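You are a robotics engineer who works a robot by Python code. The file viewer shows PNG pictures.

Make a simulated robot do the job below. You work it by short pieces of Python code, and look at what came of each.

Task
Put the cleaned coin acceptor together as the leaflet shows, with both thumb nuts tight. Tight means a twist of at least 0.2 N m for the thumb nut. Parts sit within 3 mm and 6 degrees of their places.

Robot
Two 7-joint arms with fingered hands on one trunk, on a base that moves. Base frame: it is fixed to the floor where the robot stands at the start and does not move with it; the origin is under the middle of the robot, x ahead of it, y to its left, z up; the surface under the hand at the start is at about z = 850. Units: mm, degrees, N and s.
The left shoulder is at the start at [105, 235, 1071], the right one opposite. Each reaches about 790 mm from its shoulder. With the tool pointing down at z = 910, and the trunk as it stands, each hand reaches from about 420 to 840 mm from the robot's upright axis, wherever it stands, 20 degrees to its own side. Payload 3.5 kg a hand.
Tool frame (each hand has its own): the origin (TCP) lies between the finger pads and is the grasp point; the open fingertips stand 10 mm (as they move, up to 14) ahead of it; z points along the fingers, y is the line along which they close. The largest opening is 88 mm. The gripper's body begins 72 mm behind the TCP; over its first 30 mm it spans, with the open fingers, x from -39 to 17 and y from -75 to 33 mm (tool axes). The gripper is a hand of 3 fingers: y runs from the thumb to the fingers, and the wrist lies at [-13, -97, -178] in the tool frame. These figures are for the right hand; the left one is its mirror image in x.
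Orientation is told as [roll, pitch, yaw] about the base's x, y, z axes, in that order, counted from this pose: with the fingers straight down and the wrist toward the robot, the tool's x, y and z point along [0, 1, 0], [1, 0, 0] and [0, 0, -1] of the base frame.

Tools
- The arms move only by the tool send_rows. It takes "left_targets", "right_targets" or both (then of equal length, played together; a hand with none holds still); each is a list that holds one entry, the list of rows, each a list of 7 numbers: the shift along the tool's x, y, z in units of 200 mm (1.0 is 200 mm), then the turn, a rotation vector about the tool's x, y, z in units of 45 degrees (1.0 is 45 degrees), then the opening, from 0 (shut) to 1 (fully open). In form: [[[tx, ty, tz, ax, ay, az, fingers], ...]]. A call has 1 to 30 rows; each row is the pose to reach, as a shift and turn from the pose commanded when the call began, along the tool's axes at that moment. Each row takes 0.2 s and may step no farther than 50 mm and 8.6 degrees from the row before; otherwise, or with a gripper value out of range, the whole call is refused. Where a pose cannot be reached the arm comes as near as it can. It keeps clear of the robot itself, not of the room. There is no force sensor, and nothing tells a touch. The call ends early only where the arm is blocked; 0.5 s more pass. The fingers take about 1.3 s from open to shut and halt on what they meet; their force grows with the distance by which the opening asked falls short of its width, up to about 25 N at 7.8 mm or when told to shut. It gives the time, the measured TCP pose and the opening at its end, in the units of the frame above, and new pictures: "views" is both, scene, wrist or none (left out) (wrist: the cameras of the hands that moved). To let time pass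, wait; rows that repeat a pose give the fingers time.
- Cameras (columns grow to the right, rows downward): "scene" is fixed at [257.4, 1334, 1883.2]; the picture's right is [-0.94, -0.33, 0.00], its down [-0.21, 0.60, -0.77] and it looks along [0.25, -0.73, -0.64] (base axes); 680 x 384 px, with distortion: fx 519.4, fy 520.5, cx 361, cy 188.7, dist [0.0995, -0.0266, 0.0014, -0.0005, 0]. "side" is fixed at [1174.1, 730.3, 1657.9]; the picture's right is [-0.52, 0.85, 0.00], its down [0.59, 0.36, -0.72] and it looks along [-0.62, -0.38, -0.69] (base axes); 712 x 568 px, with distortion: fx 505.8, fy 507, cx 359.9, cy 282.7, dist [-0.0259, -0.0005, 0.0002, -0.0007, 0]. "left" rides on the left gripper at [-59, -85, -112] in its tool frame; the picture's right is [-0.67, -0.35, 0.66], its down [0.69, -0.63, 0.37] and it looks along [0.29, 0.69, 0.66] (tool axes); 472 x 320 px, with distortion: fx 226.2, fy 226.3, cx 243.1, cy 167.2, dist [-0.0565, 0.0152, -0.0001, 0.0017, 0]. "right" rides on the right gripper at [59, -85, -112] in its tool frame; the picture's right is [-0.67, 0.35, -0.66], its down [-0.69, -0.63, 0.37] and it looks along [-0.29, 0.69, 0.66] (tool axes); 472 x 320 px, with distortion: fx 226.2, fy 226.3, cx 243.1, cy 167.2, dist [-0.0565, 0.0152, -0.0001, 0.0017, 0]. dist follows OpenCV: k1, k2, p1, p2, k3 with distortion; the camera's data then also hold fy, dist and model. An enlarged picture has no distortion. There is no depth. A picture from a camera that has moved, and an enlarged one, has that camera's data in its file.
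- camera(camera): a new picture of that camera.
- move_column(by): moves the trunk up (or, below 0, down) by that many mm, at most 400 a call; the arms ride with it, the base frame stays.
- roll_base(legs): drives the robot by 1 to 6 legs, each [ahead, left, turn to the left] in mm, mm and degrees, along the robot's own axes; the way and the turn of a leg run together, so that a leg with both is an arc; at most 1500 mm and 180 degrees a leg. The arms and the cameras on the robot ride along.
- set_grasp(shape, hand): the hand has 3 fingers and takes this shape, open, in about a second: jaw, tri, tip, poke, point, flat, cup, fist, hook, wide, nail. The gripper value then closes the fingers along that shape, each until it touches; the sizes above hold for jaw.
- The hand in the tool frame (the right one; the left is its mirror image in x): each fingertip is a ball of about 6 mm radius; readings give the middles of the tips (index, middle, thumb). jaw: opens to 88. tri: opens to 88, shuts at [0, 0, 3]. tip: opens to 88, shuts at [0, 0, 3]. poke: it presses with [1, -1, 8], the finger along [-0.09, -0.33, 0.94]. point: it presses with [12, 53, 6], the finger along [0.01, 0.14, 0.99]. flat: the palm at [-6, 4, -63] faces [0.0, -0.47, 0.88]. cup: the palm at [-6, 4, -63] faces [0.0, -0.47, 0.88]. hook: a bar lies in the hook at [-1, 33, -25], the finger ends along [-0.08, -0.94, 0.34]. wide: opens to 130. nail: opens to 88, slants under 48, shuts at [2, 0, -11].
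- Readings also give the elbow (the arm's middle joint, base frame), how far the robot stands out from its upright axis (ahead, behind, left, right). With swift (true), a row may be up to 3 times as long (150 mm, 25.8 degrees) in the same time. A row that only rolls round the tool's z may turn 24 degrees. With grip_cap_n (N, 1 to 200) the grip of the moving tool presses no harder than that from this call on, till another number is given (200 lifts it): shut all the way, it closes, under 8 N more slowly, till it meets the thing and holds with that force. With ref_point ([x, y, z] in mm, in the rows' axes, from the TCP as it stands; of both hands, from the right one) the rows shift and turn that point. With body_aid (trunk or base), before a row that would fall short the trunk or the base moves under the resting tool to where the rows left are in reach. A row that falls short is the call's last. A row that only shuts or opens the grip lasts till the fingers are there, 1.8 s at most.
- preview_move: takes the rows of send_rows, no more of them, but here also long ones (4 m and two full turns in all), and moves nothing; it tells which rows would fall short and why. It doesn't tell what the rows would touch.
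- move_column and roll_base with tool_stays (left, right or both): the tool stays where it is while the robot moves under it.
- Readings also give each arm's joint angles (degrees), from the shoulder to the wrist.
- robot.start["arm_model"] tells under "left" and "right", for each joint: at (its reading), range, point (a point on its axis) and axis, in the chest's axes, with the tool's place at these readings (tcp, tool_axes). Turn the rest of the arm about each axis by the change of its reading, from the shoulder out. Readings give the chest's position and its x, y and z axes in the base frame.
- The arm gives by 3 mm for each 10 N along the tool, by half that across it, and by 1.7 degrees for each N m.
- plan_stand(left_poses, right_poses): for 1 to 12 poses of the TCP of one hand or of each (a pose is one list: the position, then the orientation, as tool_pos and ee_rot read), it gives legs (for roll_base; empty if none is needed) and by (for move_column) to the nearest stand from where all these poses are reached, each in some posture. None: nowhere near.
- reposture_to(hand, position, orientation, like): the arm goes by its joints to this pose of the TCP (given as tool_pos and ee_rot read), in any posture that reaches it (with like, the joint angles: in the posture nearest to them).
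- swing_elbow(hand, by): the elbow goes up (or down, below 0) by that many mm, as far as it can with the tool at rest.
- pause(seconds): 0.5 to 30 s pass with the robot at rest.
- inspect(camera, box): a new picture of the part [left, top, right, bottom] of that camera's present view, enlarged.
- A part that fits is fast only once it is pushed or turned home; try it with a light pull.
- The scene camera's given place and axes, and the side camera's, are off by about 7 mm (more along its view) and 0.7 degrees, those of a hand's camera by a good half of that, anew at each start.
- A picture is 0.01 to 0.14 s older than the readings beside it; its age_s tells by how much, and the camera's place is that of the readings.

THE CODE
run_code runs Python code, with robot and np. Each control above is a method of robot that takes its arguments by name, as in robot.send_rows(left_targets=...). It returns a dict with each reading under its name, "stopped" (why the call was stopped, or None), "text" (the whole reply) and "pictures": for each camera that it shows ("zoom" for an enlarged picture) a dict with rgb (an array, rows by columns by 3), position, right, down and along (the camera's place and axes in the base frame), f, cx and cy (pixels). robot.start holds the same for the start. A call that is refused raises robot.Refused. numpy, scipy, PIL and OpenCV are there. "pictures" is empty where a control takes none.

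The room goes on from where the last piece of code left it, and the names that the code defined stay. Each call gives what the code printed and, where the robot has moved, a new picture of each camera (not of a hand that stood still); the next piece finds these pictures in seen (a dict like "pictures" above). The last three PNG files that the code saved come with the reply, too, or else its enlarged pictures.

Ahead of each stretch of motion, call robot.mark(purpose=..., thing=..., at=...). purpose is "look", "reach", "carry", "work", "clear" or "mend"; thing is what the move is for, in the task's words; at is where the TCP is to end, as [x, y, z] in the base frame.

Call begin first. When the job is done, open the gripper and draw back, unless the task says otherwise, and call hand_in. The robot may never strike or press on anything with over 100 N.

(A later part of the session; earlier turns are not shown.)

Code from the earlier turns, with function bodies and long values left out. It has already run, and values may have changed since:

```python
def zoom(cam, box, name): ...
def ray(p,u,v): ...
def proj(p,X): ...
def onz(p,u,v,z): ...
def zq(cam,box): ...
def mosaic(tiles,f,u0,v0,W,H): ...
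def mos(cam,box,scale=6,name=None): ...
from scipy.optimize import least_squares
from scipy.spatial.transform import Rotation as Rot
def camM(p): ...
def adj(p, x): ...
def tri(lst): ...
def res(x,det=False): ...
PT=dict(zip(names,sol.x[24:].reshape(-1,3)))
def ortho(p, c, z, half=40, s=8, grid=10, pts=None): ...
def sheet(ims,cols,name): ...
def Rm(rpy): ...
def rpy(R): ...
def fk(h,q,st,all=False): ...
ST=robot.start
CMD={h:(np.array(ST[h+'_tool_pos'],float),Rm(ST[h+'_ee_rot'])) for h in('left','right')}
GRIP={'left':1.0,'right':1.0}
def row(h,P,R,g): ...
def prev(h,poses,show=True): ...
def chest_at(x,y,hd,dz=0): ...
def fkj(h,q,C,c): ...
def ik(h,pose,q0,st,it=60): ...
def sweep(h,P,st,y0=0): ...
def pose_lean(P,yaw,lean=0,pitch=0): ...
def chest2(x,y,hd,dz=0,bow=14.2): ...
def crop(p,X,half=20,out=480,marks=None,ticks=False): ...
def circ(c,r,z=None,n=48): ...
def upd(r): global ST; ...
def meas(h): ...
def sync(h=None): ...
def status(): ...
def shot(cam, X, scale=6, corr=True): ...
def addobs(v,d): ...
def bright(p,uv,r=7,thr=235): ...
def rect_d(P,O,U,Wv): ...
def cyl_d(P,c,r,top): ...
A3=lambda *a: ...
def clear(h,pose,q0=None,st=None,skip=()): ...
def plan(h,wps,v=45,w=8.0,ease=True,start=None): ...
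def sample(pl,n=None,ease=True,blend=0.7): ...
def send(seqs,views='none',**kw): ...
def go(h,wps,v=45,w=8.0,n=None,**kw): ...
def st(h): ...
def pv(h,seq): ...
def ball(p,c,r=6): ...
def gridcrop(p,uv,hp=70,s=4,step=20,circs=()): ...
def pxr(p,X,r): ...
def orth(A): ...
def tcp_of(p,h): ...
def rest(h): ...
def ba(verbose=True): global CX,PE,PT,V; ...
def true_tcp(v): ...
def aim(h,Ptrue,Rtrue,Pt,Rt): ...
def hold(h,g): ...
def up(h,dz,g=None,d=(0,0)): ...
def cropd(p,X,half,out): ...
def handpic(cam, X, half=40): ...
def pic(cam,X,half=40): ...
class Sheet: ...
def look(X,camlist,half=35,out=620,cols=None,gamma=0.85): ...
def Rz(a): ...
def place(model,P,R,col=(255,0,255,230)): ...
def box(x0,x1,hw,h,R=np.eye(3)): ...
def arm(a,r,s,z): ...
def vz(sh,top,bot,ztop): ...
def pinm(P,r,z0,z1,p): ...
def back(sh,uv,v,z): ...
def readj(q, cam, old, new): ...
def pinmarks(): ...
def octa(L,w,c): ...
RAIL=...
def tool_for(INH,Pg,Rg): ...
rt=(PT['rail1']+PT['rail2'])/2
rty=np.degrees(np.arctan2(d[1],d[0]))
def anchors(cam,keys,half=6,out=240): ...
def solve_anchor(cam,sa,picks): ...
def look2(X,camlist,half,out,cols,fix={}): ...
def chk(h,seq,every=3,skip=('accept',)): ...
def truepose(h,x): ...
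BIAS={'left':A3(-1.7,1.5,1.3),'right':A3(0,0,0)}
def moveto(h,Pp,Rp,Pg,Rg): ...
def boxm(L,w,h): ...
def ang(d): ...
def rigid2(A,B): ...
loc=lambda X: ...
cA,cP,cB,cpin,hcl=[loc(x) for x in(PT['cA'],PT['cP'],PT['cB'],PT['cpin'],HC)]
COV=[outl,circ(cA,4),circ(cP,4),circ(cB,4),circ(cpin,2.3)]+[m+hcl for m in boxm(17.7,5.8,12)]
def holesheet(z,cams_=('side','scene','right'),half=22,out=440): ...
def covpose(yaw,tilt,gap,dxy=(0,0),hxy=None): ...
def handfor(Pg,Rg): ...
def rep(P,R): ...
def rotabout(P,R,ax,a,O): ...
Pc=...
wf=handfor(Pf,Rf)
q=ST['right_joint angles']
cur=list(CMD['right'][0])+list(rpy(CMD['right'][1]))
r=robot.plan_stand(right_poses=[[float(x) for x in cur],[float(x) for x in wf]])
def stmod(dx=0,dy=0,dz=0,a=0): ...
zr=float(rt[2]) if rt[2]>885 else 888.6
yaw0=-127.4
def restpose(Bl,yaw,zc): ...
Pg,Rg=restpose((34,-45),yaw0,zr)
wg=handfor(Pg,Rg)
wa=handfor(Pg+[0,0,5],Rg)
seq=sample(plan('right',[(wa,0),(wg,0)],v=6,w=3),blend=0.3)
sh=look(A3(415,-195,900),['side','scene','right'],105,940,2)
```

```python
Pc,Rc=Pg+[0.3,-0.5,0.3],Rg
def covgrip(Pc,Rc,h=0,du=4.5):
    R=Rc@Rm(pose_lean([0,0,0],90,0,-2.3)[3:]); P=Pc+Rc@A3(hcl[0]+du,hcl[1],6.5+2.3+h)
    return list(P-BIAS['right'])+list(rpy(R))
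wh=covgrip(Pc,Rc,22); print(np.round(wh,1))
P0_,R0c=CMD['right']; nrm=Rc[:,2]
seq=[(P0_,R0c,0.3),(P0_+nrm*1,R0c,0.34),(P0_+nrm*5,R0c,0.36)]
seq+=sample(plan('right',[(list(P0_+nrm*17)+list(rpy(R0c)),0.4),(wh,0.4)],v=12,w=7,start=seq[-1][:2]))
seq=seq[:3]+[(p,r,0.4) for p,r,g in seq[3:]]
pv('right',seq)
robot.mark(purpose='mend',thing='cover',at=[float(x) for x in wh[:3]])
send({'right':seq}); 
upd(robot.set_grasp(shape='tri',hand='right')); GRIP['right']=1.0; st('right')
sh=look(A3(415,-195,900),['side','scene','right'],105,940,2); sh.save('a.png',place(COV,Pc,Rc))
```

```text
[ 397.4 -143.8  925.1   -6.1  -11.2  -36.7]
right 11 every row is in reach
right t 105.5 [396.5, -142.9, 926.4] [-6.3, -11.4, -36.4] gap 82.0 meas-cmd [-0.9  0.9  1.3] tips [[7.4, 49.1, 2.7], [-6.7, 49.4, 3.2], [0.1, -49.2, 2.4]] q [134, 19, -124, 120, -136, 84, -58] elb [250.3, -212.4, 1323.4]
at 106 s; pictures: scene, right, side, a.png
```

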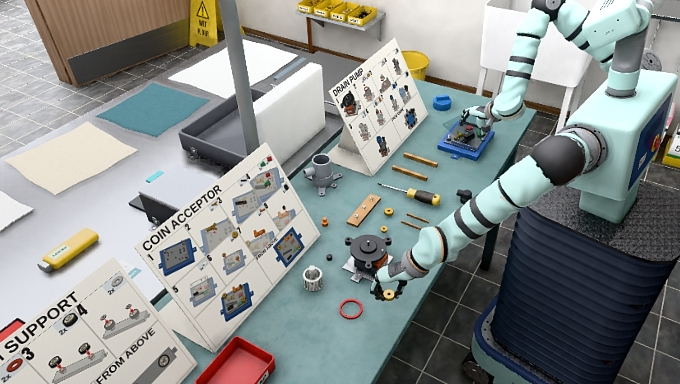

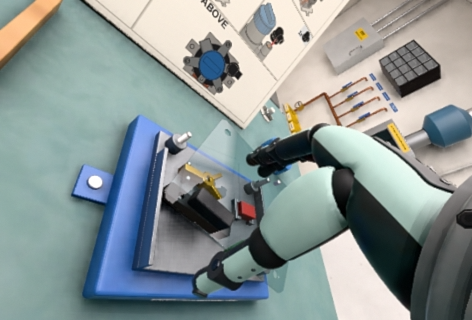

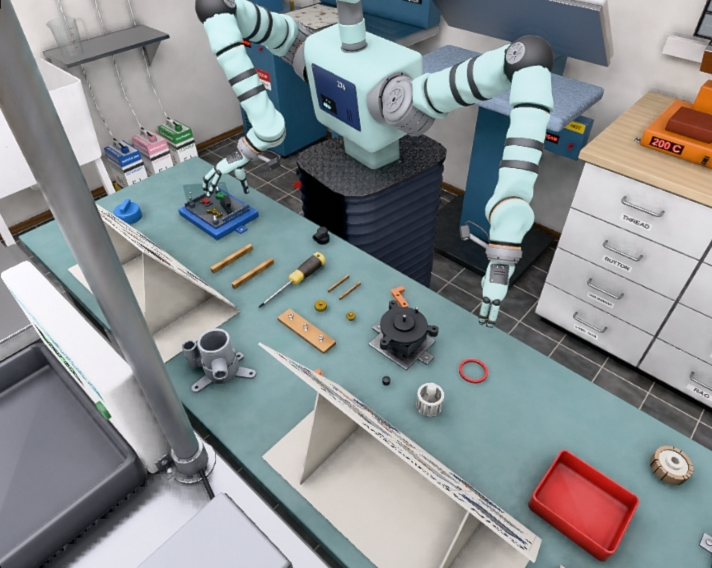

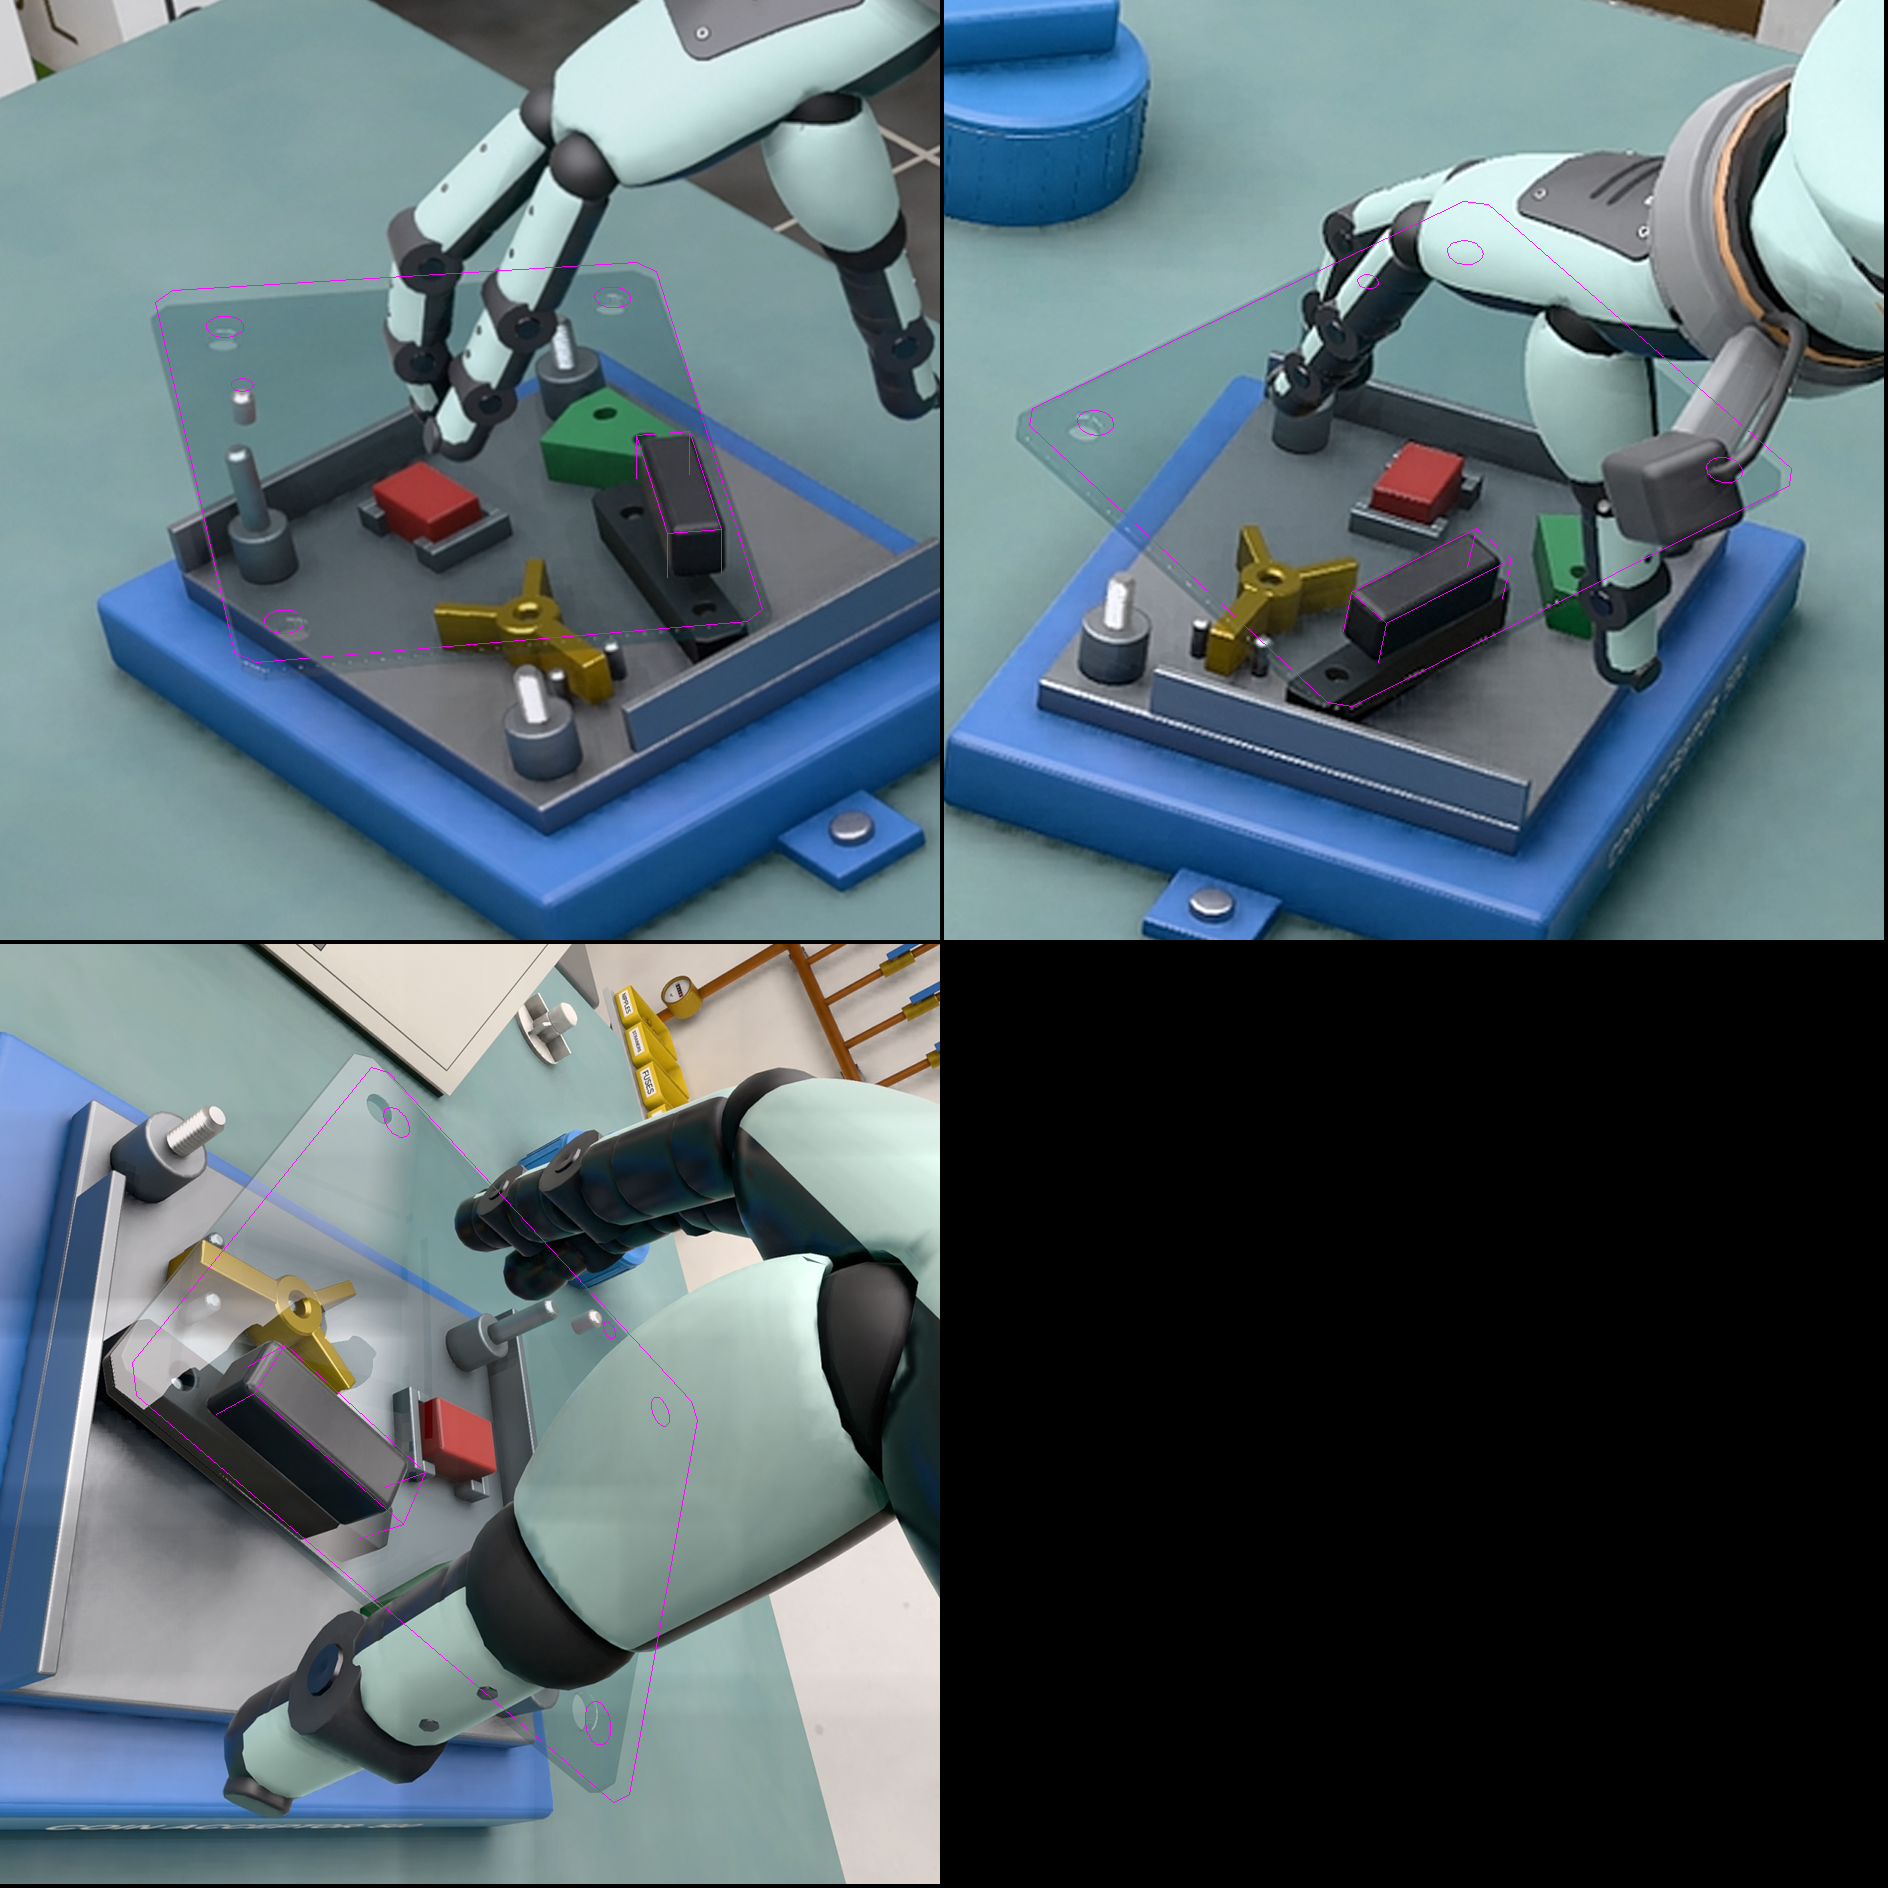

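```python
keys=['studA','post','stop2','tab']
cr=anchors('right',keys,8,400)
for m in [cA,cB,cpin]:
    X_=Pc+Rc@m; cr.append(cropd(shot('right',X_),X_,9,400))
X_=Pc+Rc@hcl; cr.append(cropd(pic('right',X_,24),X_,24,400))
sa=Sheet(cr,4,0.8); sa.save('a.png',[PT[k] for k in keys])
```

```text
at 106 s; pictures: a.png
```

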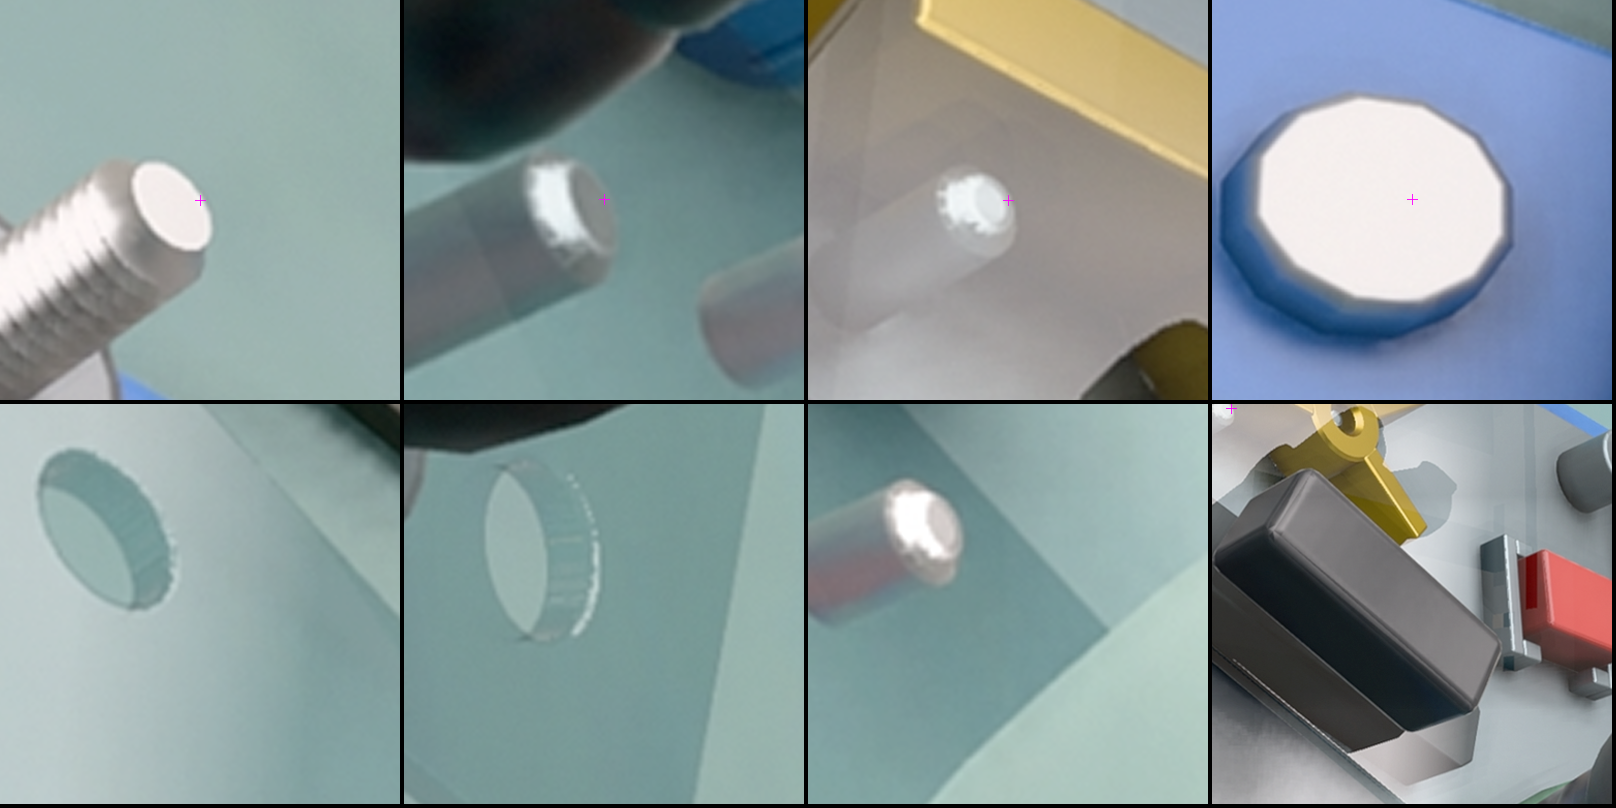

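```python
xa=solve_anchor('right',sa,{'studA':(172,206),'post':(592,209),'stop2':(990,201),'tab':(1381,198)})
def joinfit(pl,P0,R0_):
    """pl: list of (model point, crop, uv)"""
    def pose(x): return P0+x[:3],Rot.from_rotvec(x[3:]).as_matrix()@R0_
    def f(x):
        P,R=pose(x); r=[]
        for m,p,a,w in pl:
            X=P+R@np.array(m,float); r+=list((proj(p,X)-a)*((X-p['position'])@p['along'])/p['f']/w)
        return np.r_[r,x[2]/10,np.degrees(x[3:5])/20]
    o=least_squares(f,np.zeros(6),loss='soft_l1',x_scale=[1,1,1,.02,.02,.02]); P,R=pose(o.x)
    print('fit',P.round(2),Rot.from_matrix(R).as_euler('xyz',degrees=True).round(2),'res',(np.linalg.norm(o.fun[:-3].reshape(-1,2),axis=1)*[w for *_,w in pl]).round(1).tolist()); return P,R
def pk_(s,m,uv,x=None,w=0.35):
    p,a=s.at(*uv); return (m,adj(p,x) if x is not None else p,np.array(a,float),w if x is None else 0.15)
Pc,Rc=joinfit([pk_(sa,cA,(110,530),xa),pk_(sa,cB,(544,551),xa),pk_(sa,cpin,(939,521),xa),pk_(sh,cpin,(243,396)),pk_(sh,cP,(224,339)),pk_(sh,cB,(610,304)),pk_(sh,cA,(289,631)),pk_(sh,cA,(1087,426))],Pc,Rc)
rep(Pc,Rc)
Ph,Rh=truepose('right',xa); print(Ph.round(1),rpy(Rh).round(1),'true-cmd',(Ph-CMD['right'][0]).round(1),rpy(CMD['right'][1]).round(1))
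s2=look(Pc+Rc@(hcl-[0,0,5]),['side','scene','right'],28,620,3,gamma=0.6); s2.c[2]=adj(s2.c[2],xa); s2.save('a.png',place(COV,Pc,Rc))
```

```text
right anchor [0.99 0.31 0.74] [ 0.14 -0.08 -0.03] res [0.26, -0.23, -0.07, -0.01, -0.18, 0.09, 0.05, 0.11]
fit [ 420.37 -215.04  908.87] [   9.24   -6.03 -126.83] res [0.2, 0.1, 0.2, 0.1, 0.3, 0.7, 0.7, 1.8]
yaw -126.8 tilt 10.4 -3.7 {'A': [-97.4, -13.5, 5.7], 'B': [37.4, -46.8, -3.4], 'P': [-1.5, 30.4, -4.1], 'W': [-66.0, -110.2, 5.6]} h [ 404.2 -140.   907.2]
[ 397.1 -143.8  925.4] [ -6.  -11.4 -36.2] true-cmd [-0.3 -0.   0.3] [ -6.1 -11.2 -36.7]
at 106 s; pictures: a.png
```

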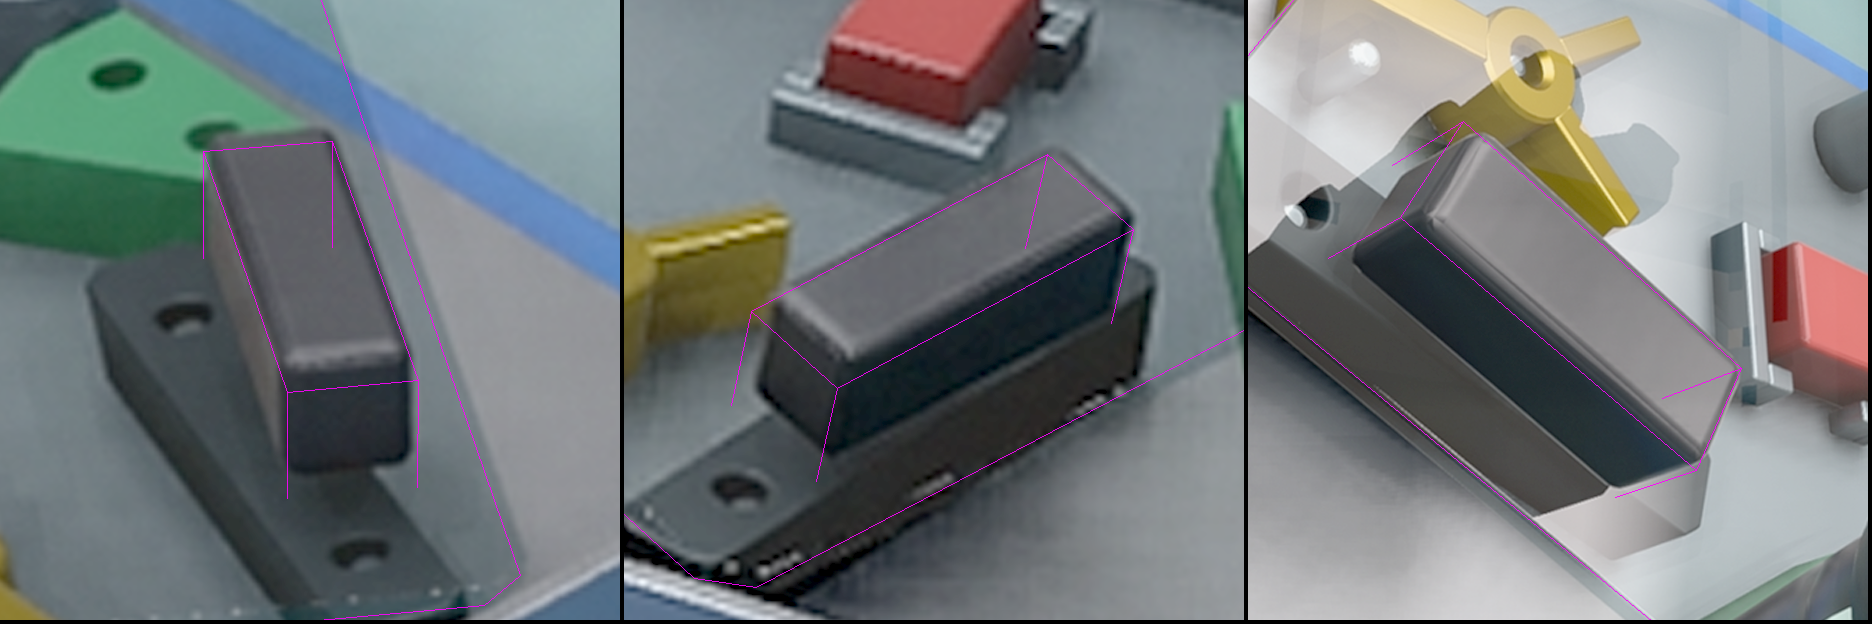

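```python
BIAS['right']=np.array([-0.2,0.1,0.5])
def covgrip(Pc,Rc,h=0):
    R=Rc@Rm(pose_lean([0,0,0],90,0,-2.3)[3:]); P=Pc+Rc@A3(-45.3,-56.3,6.9+2.35+h)
    return list(P-BIAS['right'])+list(rpy(R))
wg=covgrip(Pc,Rc); print(np.round(wg,1))
seq=sample(plan('right',[(covgrip(Pc,Rc,12),0.42),(wg,0.27)],v=5,w=4),6,blend=0.5); print([round(x[2],2) for x in seq]); pv('right',seq)
robot.mark(purpose='reach',thing='cover',at=[float(x) for x in wg[:3]])
send({'right':seq}); st('right')
send({'right':[hold('right',0)]},grip_cap_n=7.9); st('right')
s2=look(Pc+Rc@(hcl-[0,0,5]),['side','scene','right'],32,620,3,gamma=0.6); s2.save('a.png',place(COV,Pc,Rc))
```

```text
[ 401.9 -144.9  903.7   -6.2  -11.5  -35.6]
[0.86, 0.58, 0.39, 0.33, 0.29, 0.27]
right 6 every row is in reach
right t 107.5 [401.8, -144.8, 905.9] [-6.1, -11.6, -35.5] gap 23.9 meas-cmd [-0.1  0.1  2.2] tips [[7.3, 17.0, 3.2], [-6.2, 17.3, 2.4], [-0.3, -16.7, 1.7]] q [131, 16, -126, 118, -139, 84, -55] elb [265.1, -208.1, 1306.5]
right t 108.4 [401.3, -143.6, 905.5] [-6.1, -11.6, -35.5] gap 5.1 meas-cmd [-0.6  1.3  1.8] tips [[7.9, 9.8, 4.6], [-7.8, 9.7, 4.0], [-0.2, -12.9, 2.7]] q [131, 17, -126, 118, -139, 84, -56] elb [260.0, -209.1, 1308.3]
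at 108 s; pictures: scene, right, side, a.png
```

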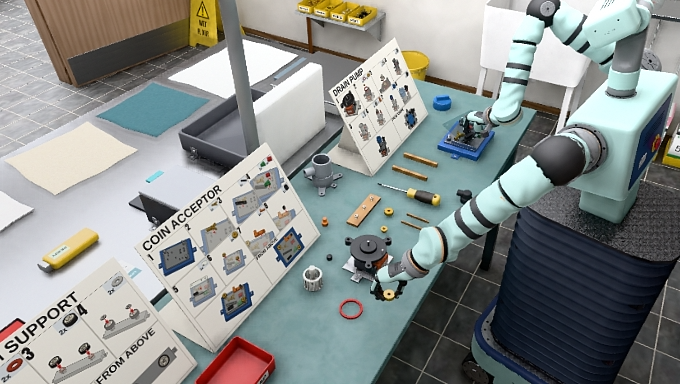

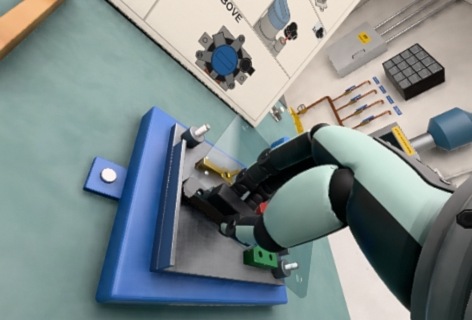

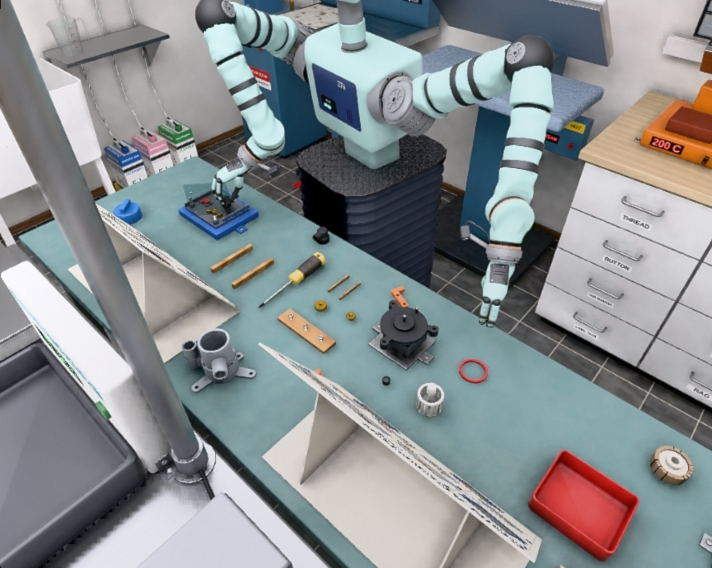

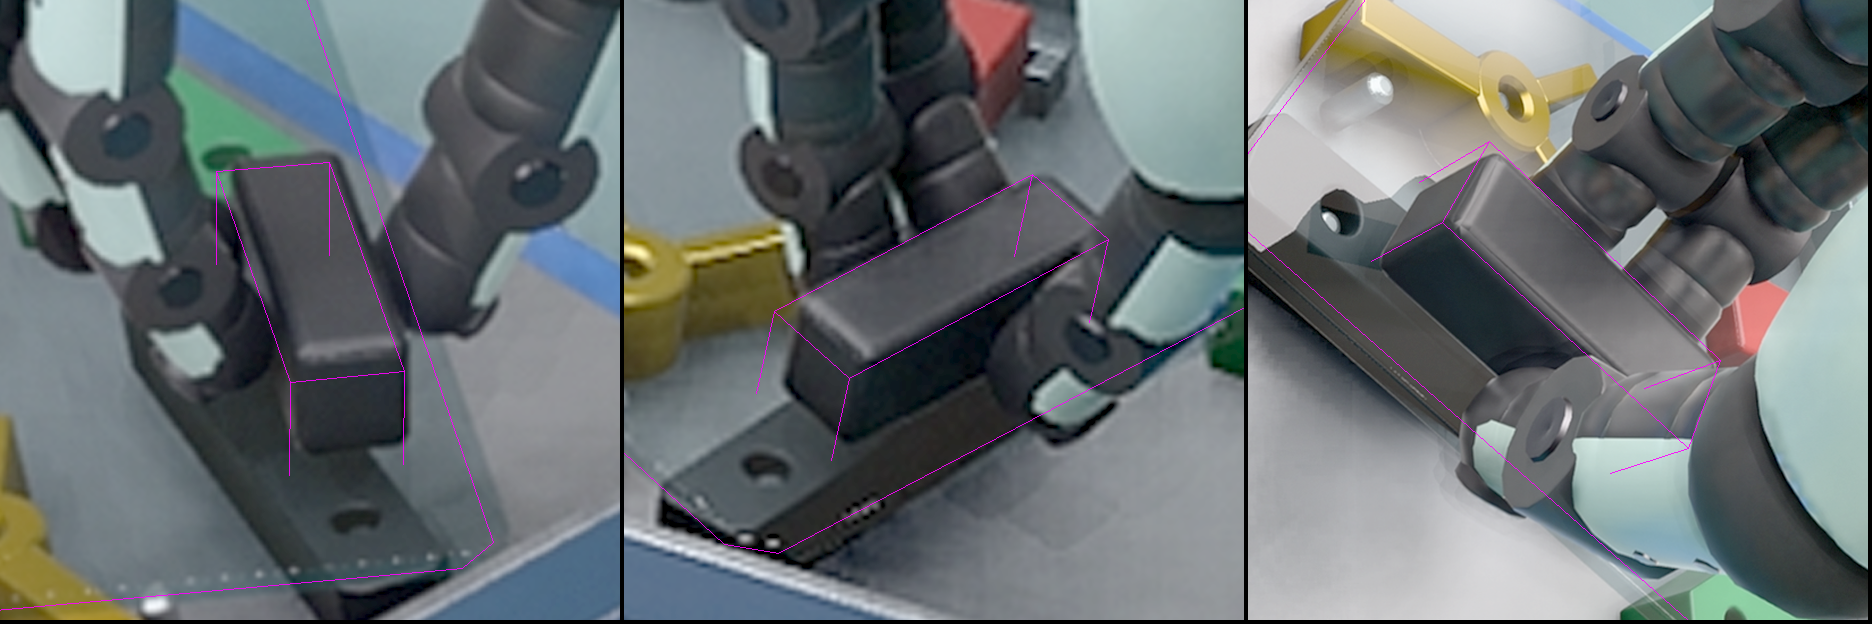

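```python
Pc=Pc+Rc@A3(0.5,-1.2,0.3)
P2,R2_=covpose(-100,5,20); rep(P2,R2_)
P1=Pc+[0,0,13]
Pm_,Rm2=covpose(-120,8,18,hxy=(396,-138)); rep(Pm_,Rm2)
w0,w1,w2=handfor(P1,Rc),handfor(Pm_,Rm2),handfor(P2,R2_); print(np.round(w2,1))
seq=sample(plan('right',[(w0,0),(w1,0),(w2,0)],v=6,w=3.5),blend=0.6); pv('right',seq)
robot.mark(purpose='carry',thing='cover',at=[float(x) for x in w2[:3]])
send({'right':seq}); st('right')
sh=look(A3(420,-180,912),['side','scene','right'],100,940,2); sh.save('a.png',place(COV,P2,R2_))
```

```text
yaw -100.1 tilt 5.0 0.0 {'A': [-72.0, 29.3, -23.0], 'B': [34.8, -59.9, -23.1], 'P': [33.9, 26.6, -21.2], 'W': [-86.2, -71.2, -27.7]} h [ 377.  -132.9  933.2]
yaw -120.2 tilt 8.0 -0.0 {'A': [-95.4, -3.7, -21.0], 'B': [35.4, -51.0, -21.0], 'P': [4.9, 30.0, -22.6], 'W': [-74.5, -103.1, -21.2]} h [ 396.  -138.   930.8]
[ 378.  -137.9  929.2   -3.2   -6.1   -9.8]
right 12 every row is in reach
right t 111.1 [377.2, -136.5, 929.8] [-3.2, -6.1, -9.5] gap 6.6 meas-cmd [-0.8  1.4  0.6] tips [[6.8, 8.9, 4.4], [-7.1, 9.3, 3.1], [0.7, -10.6, 3.7]] q [134, 30, -128, 132, -156, 67, -60] elb [231.1, -270.1, 1343.7]
at 111 s; pictures: scene, right, side, a.png
```

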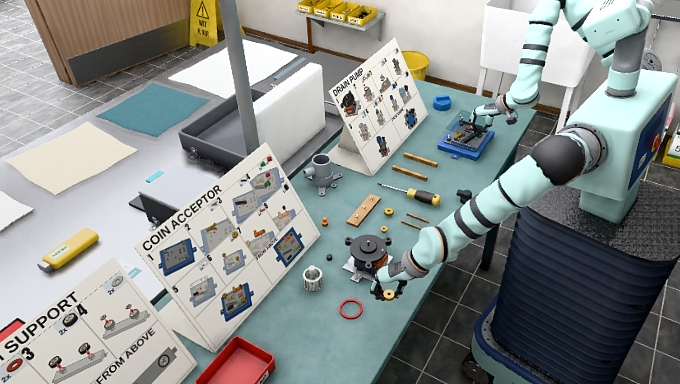

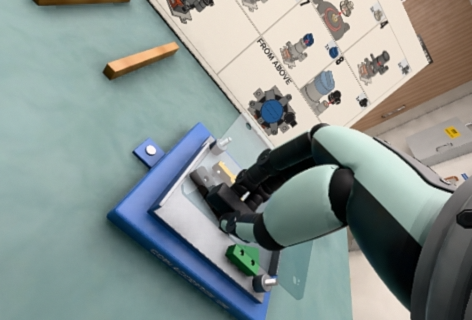

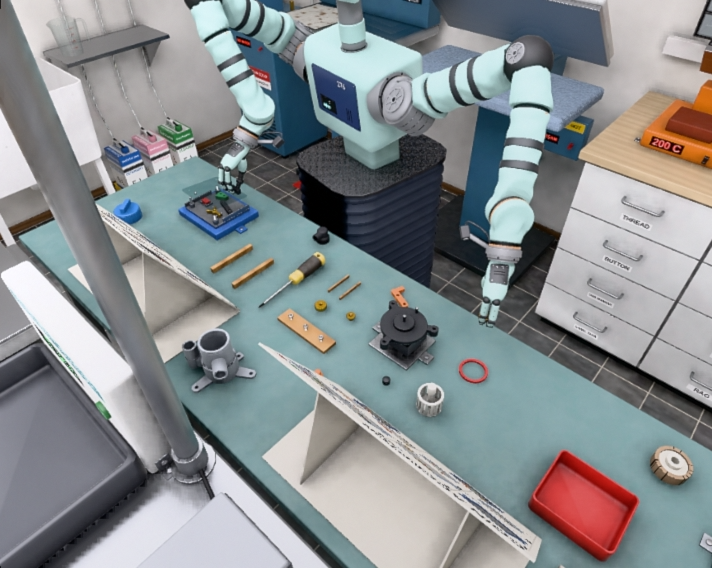

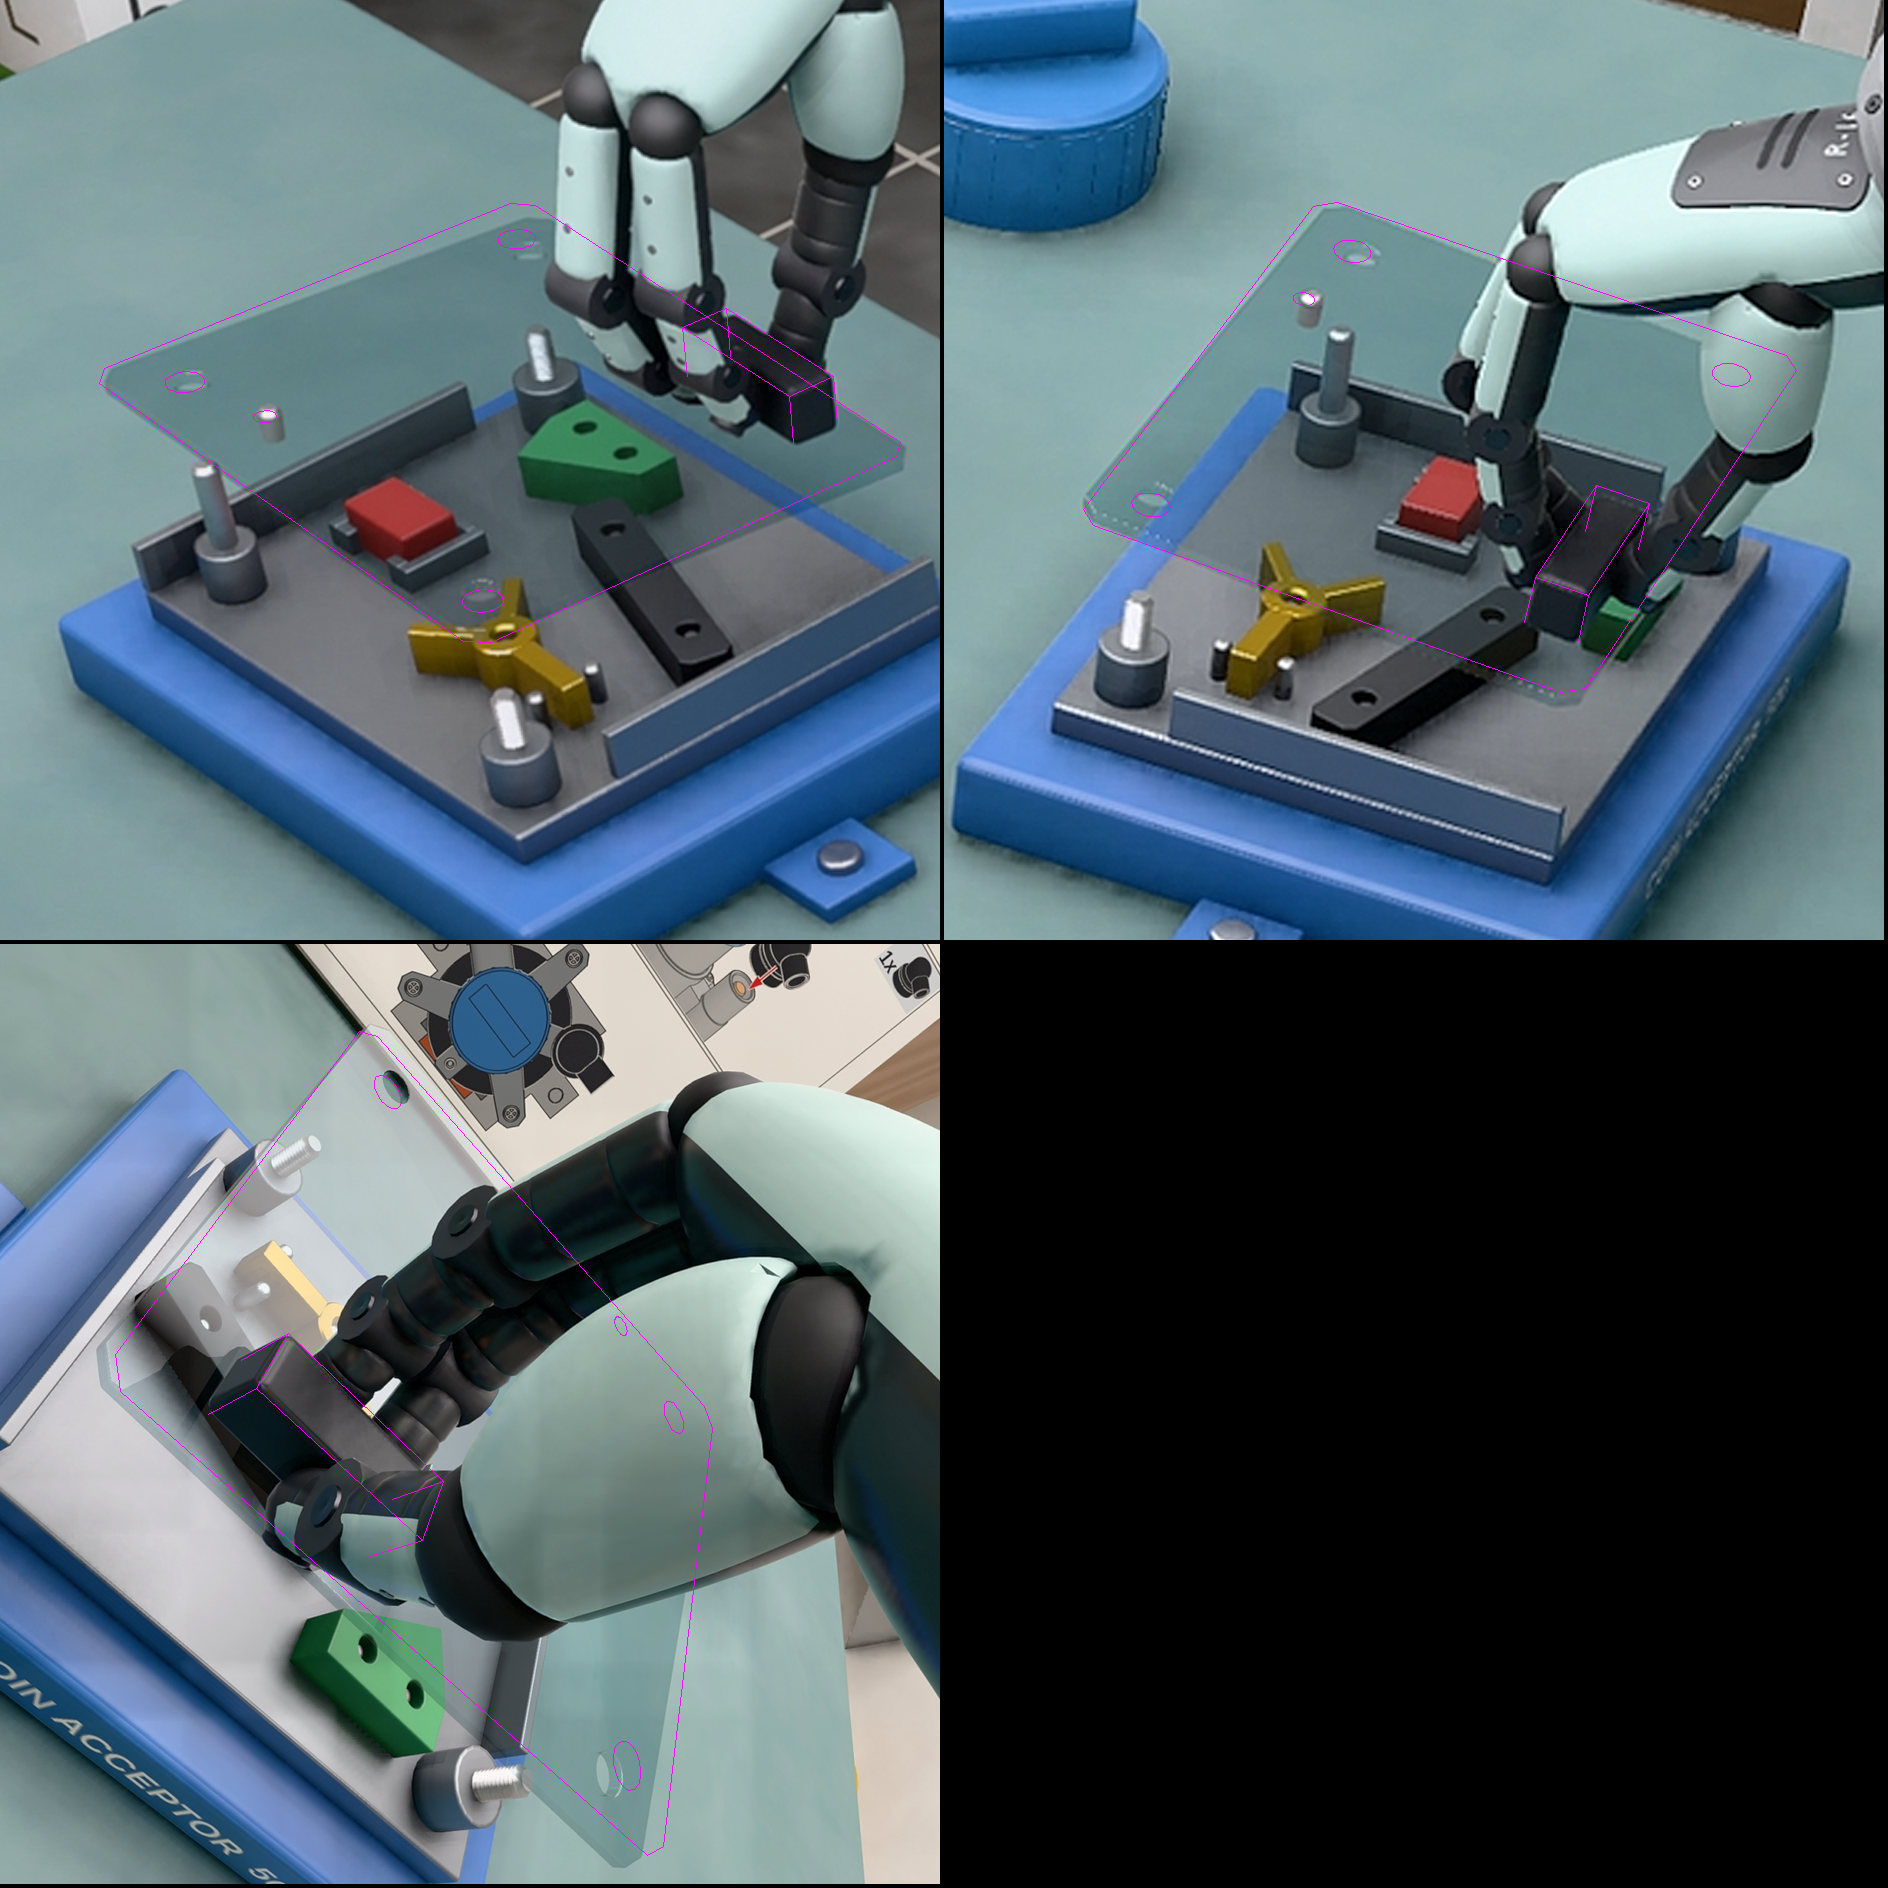

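```python
Pc,Rc=P2,R2_
def covsheet(Pc,Rc,keys=('studA','studB','stop2','tab')):
    cr=anchors('right',keys,8,400)
    for c,m in [('right',cA),('right',cB),('side',cpin),('scene',cpin),('side',cP),('scene',cP),('side',cA),('side',cB)]:
        X_=Pc+Rc@m; cr.append(cropd(shot(c,X_),X_,9,400))
    for c,k in [('side','post'),('scene','post'),('side','studA'),('scene','studA')]:
        cr.append(cropd(shot(c,PT[k]),PT[k],9,400))
    s=Sheet(cr,4,0.8); s.save('a.png',[PT[k] for k in list(keys)+['post']]); return s
sa=covsheet(Pc,Rc)
```

```text
at 111 s; pictures: a.png
```

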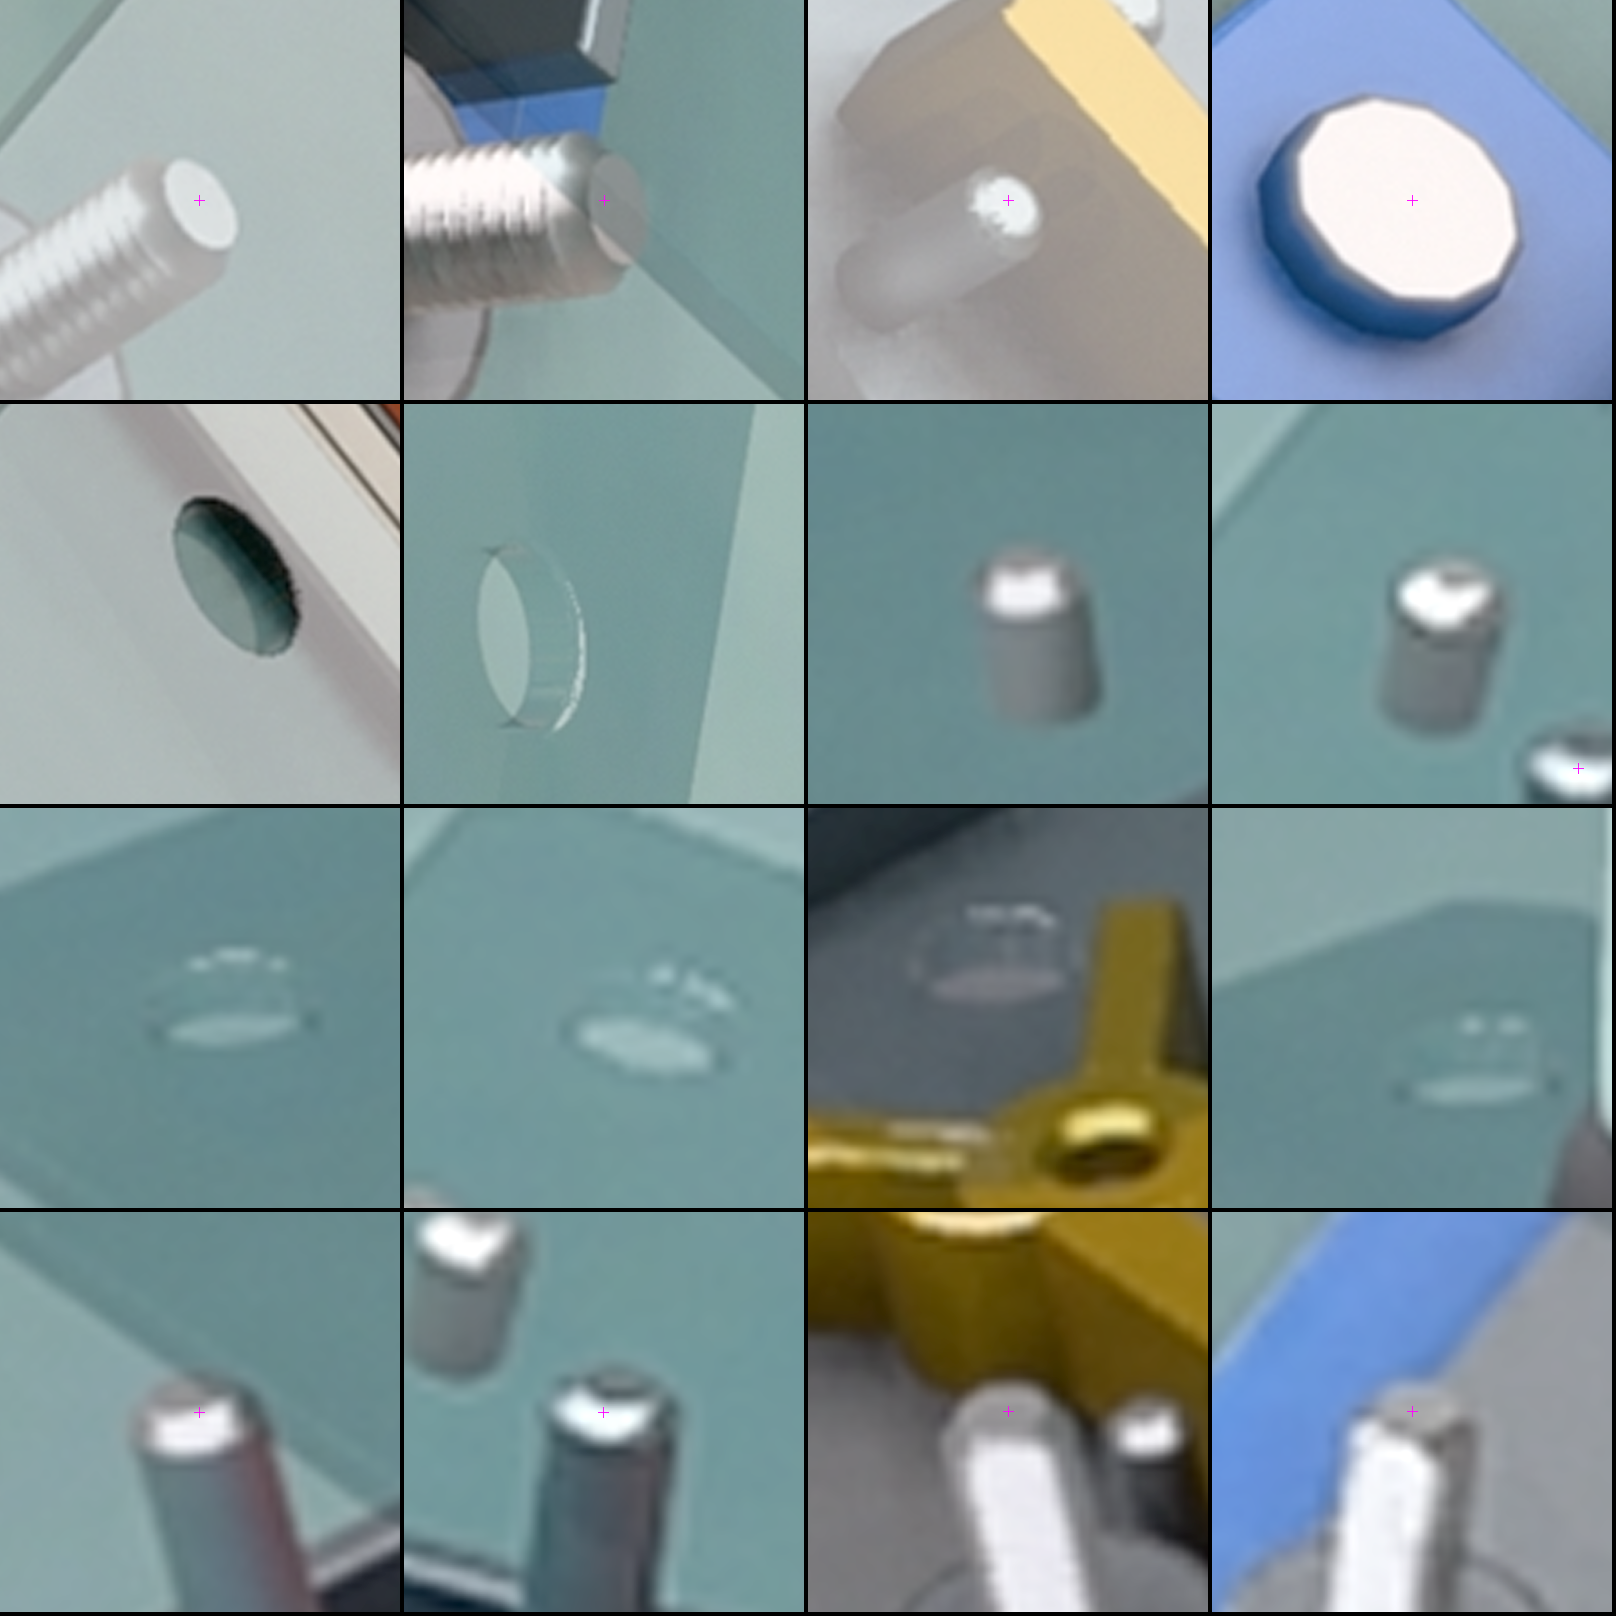

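```python
xa=solve_anchor('right',sa,{'studA':(201,204),'studB':(617,209),'stop2':(1011,199),'tab':(1408,199)})
Pc,Rc=joinfit([pk_(sa,cA,(237,576),xa),pk_(sa,cB,(532,637),xa),pk_(sa,cpin,(1029,580)),pk_(sa,cpin,(1438,598)),pk_(sa,cP,(233,1011)),pk_(sa,cP,(643,1046)),pk_(sa,cA,(998,966)),pk_(sa,cB,(1478,1072))],Pc,Rc)
rep(Pc,Rc)
def holes(P,R):
    print({k:(P+R@(c-[0,0,3])-PT[k]).round(1).tolist() for k,c in [('studA',cA),('post',cP),('studB',cB)]})
holes(Pc,Rc)
best=min((np.linalg.norm([( (lambda P,R:(P+R@(c-[0,0,3])-PT[k])[:2])(*covpose(y,3,5))) for k,c in [('studA',cA),('post',cP),('studB',cB)]]),y) for y in np.arange(-101,-99,0.05)); print(best)
YC=best[1]
P2,R2_=covpose(YC,3.5,5.8); holes(P2,R2_); rep(P2,R2_)
w2=handfor(P2,R2_); print(np.round(w2,1))
```

```text
right anchor [-0.37  0.4   0.67] [0.11 0.05 0.07] res [0.05, -0.19, -0.07, -0.01, -0.02, 0.09, 0.03, 0.08]
fit [ 423.42 -192.15  926.34] [   5.41   -1.55 -101.04] res [0.1, 0.1, 0.5, 0.7, 0.3, 0.5, 0.1, 0.2]
yaw -101.0 tilt 5.2 2.2 {'A': [-71.3, 28.6, -25.2], 'B': [37.0, -58.6, -20.0], 'P': [34.5, 27.9, -20.4], 'W': [-83.6, -72.3, -27.6]} h [ 376.6 -131.6  932.5]
{'studA': [0.1, 0.0, 22.3], 'post': [-1.9, 0.5, 17.3], 'studB': [-1.1, 1.7, 16.9]}
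(np.float64(0.25039758495961617), np.float64(-99.95000000000006))
{'studA': [0.0, -0.0, 5.8], 'post': [-0.2, 0.1, 2.3], 'studB': [0.1, -0.1, 5.9]}
yaw -100.0 tilt 3.5 -0.0 {'A': [-71.0, 30.5, -8.8], 'B': [35.7, -58.8, -8.9], 'P': [34.8, 27.6, -5.2], 'W': [-85.2, -69.9, -15.8]} h [ 377.1 -133.1  920.4]
[ 378.5 -139.4  917.    -3.9   -3.4   -8.8]
at 111 s; pictures: none, as the robot has not moved
```

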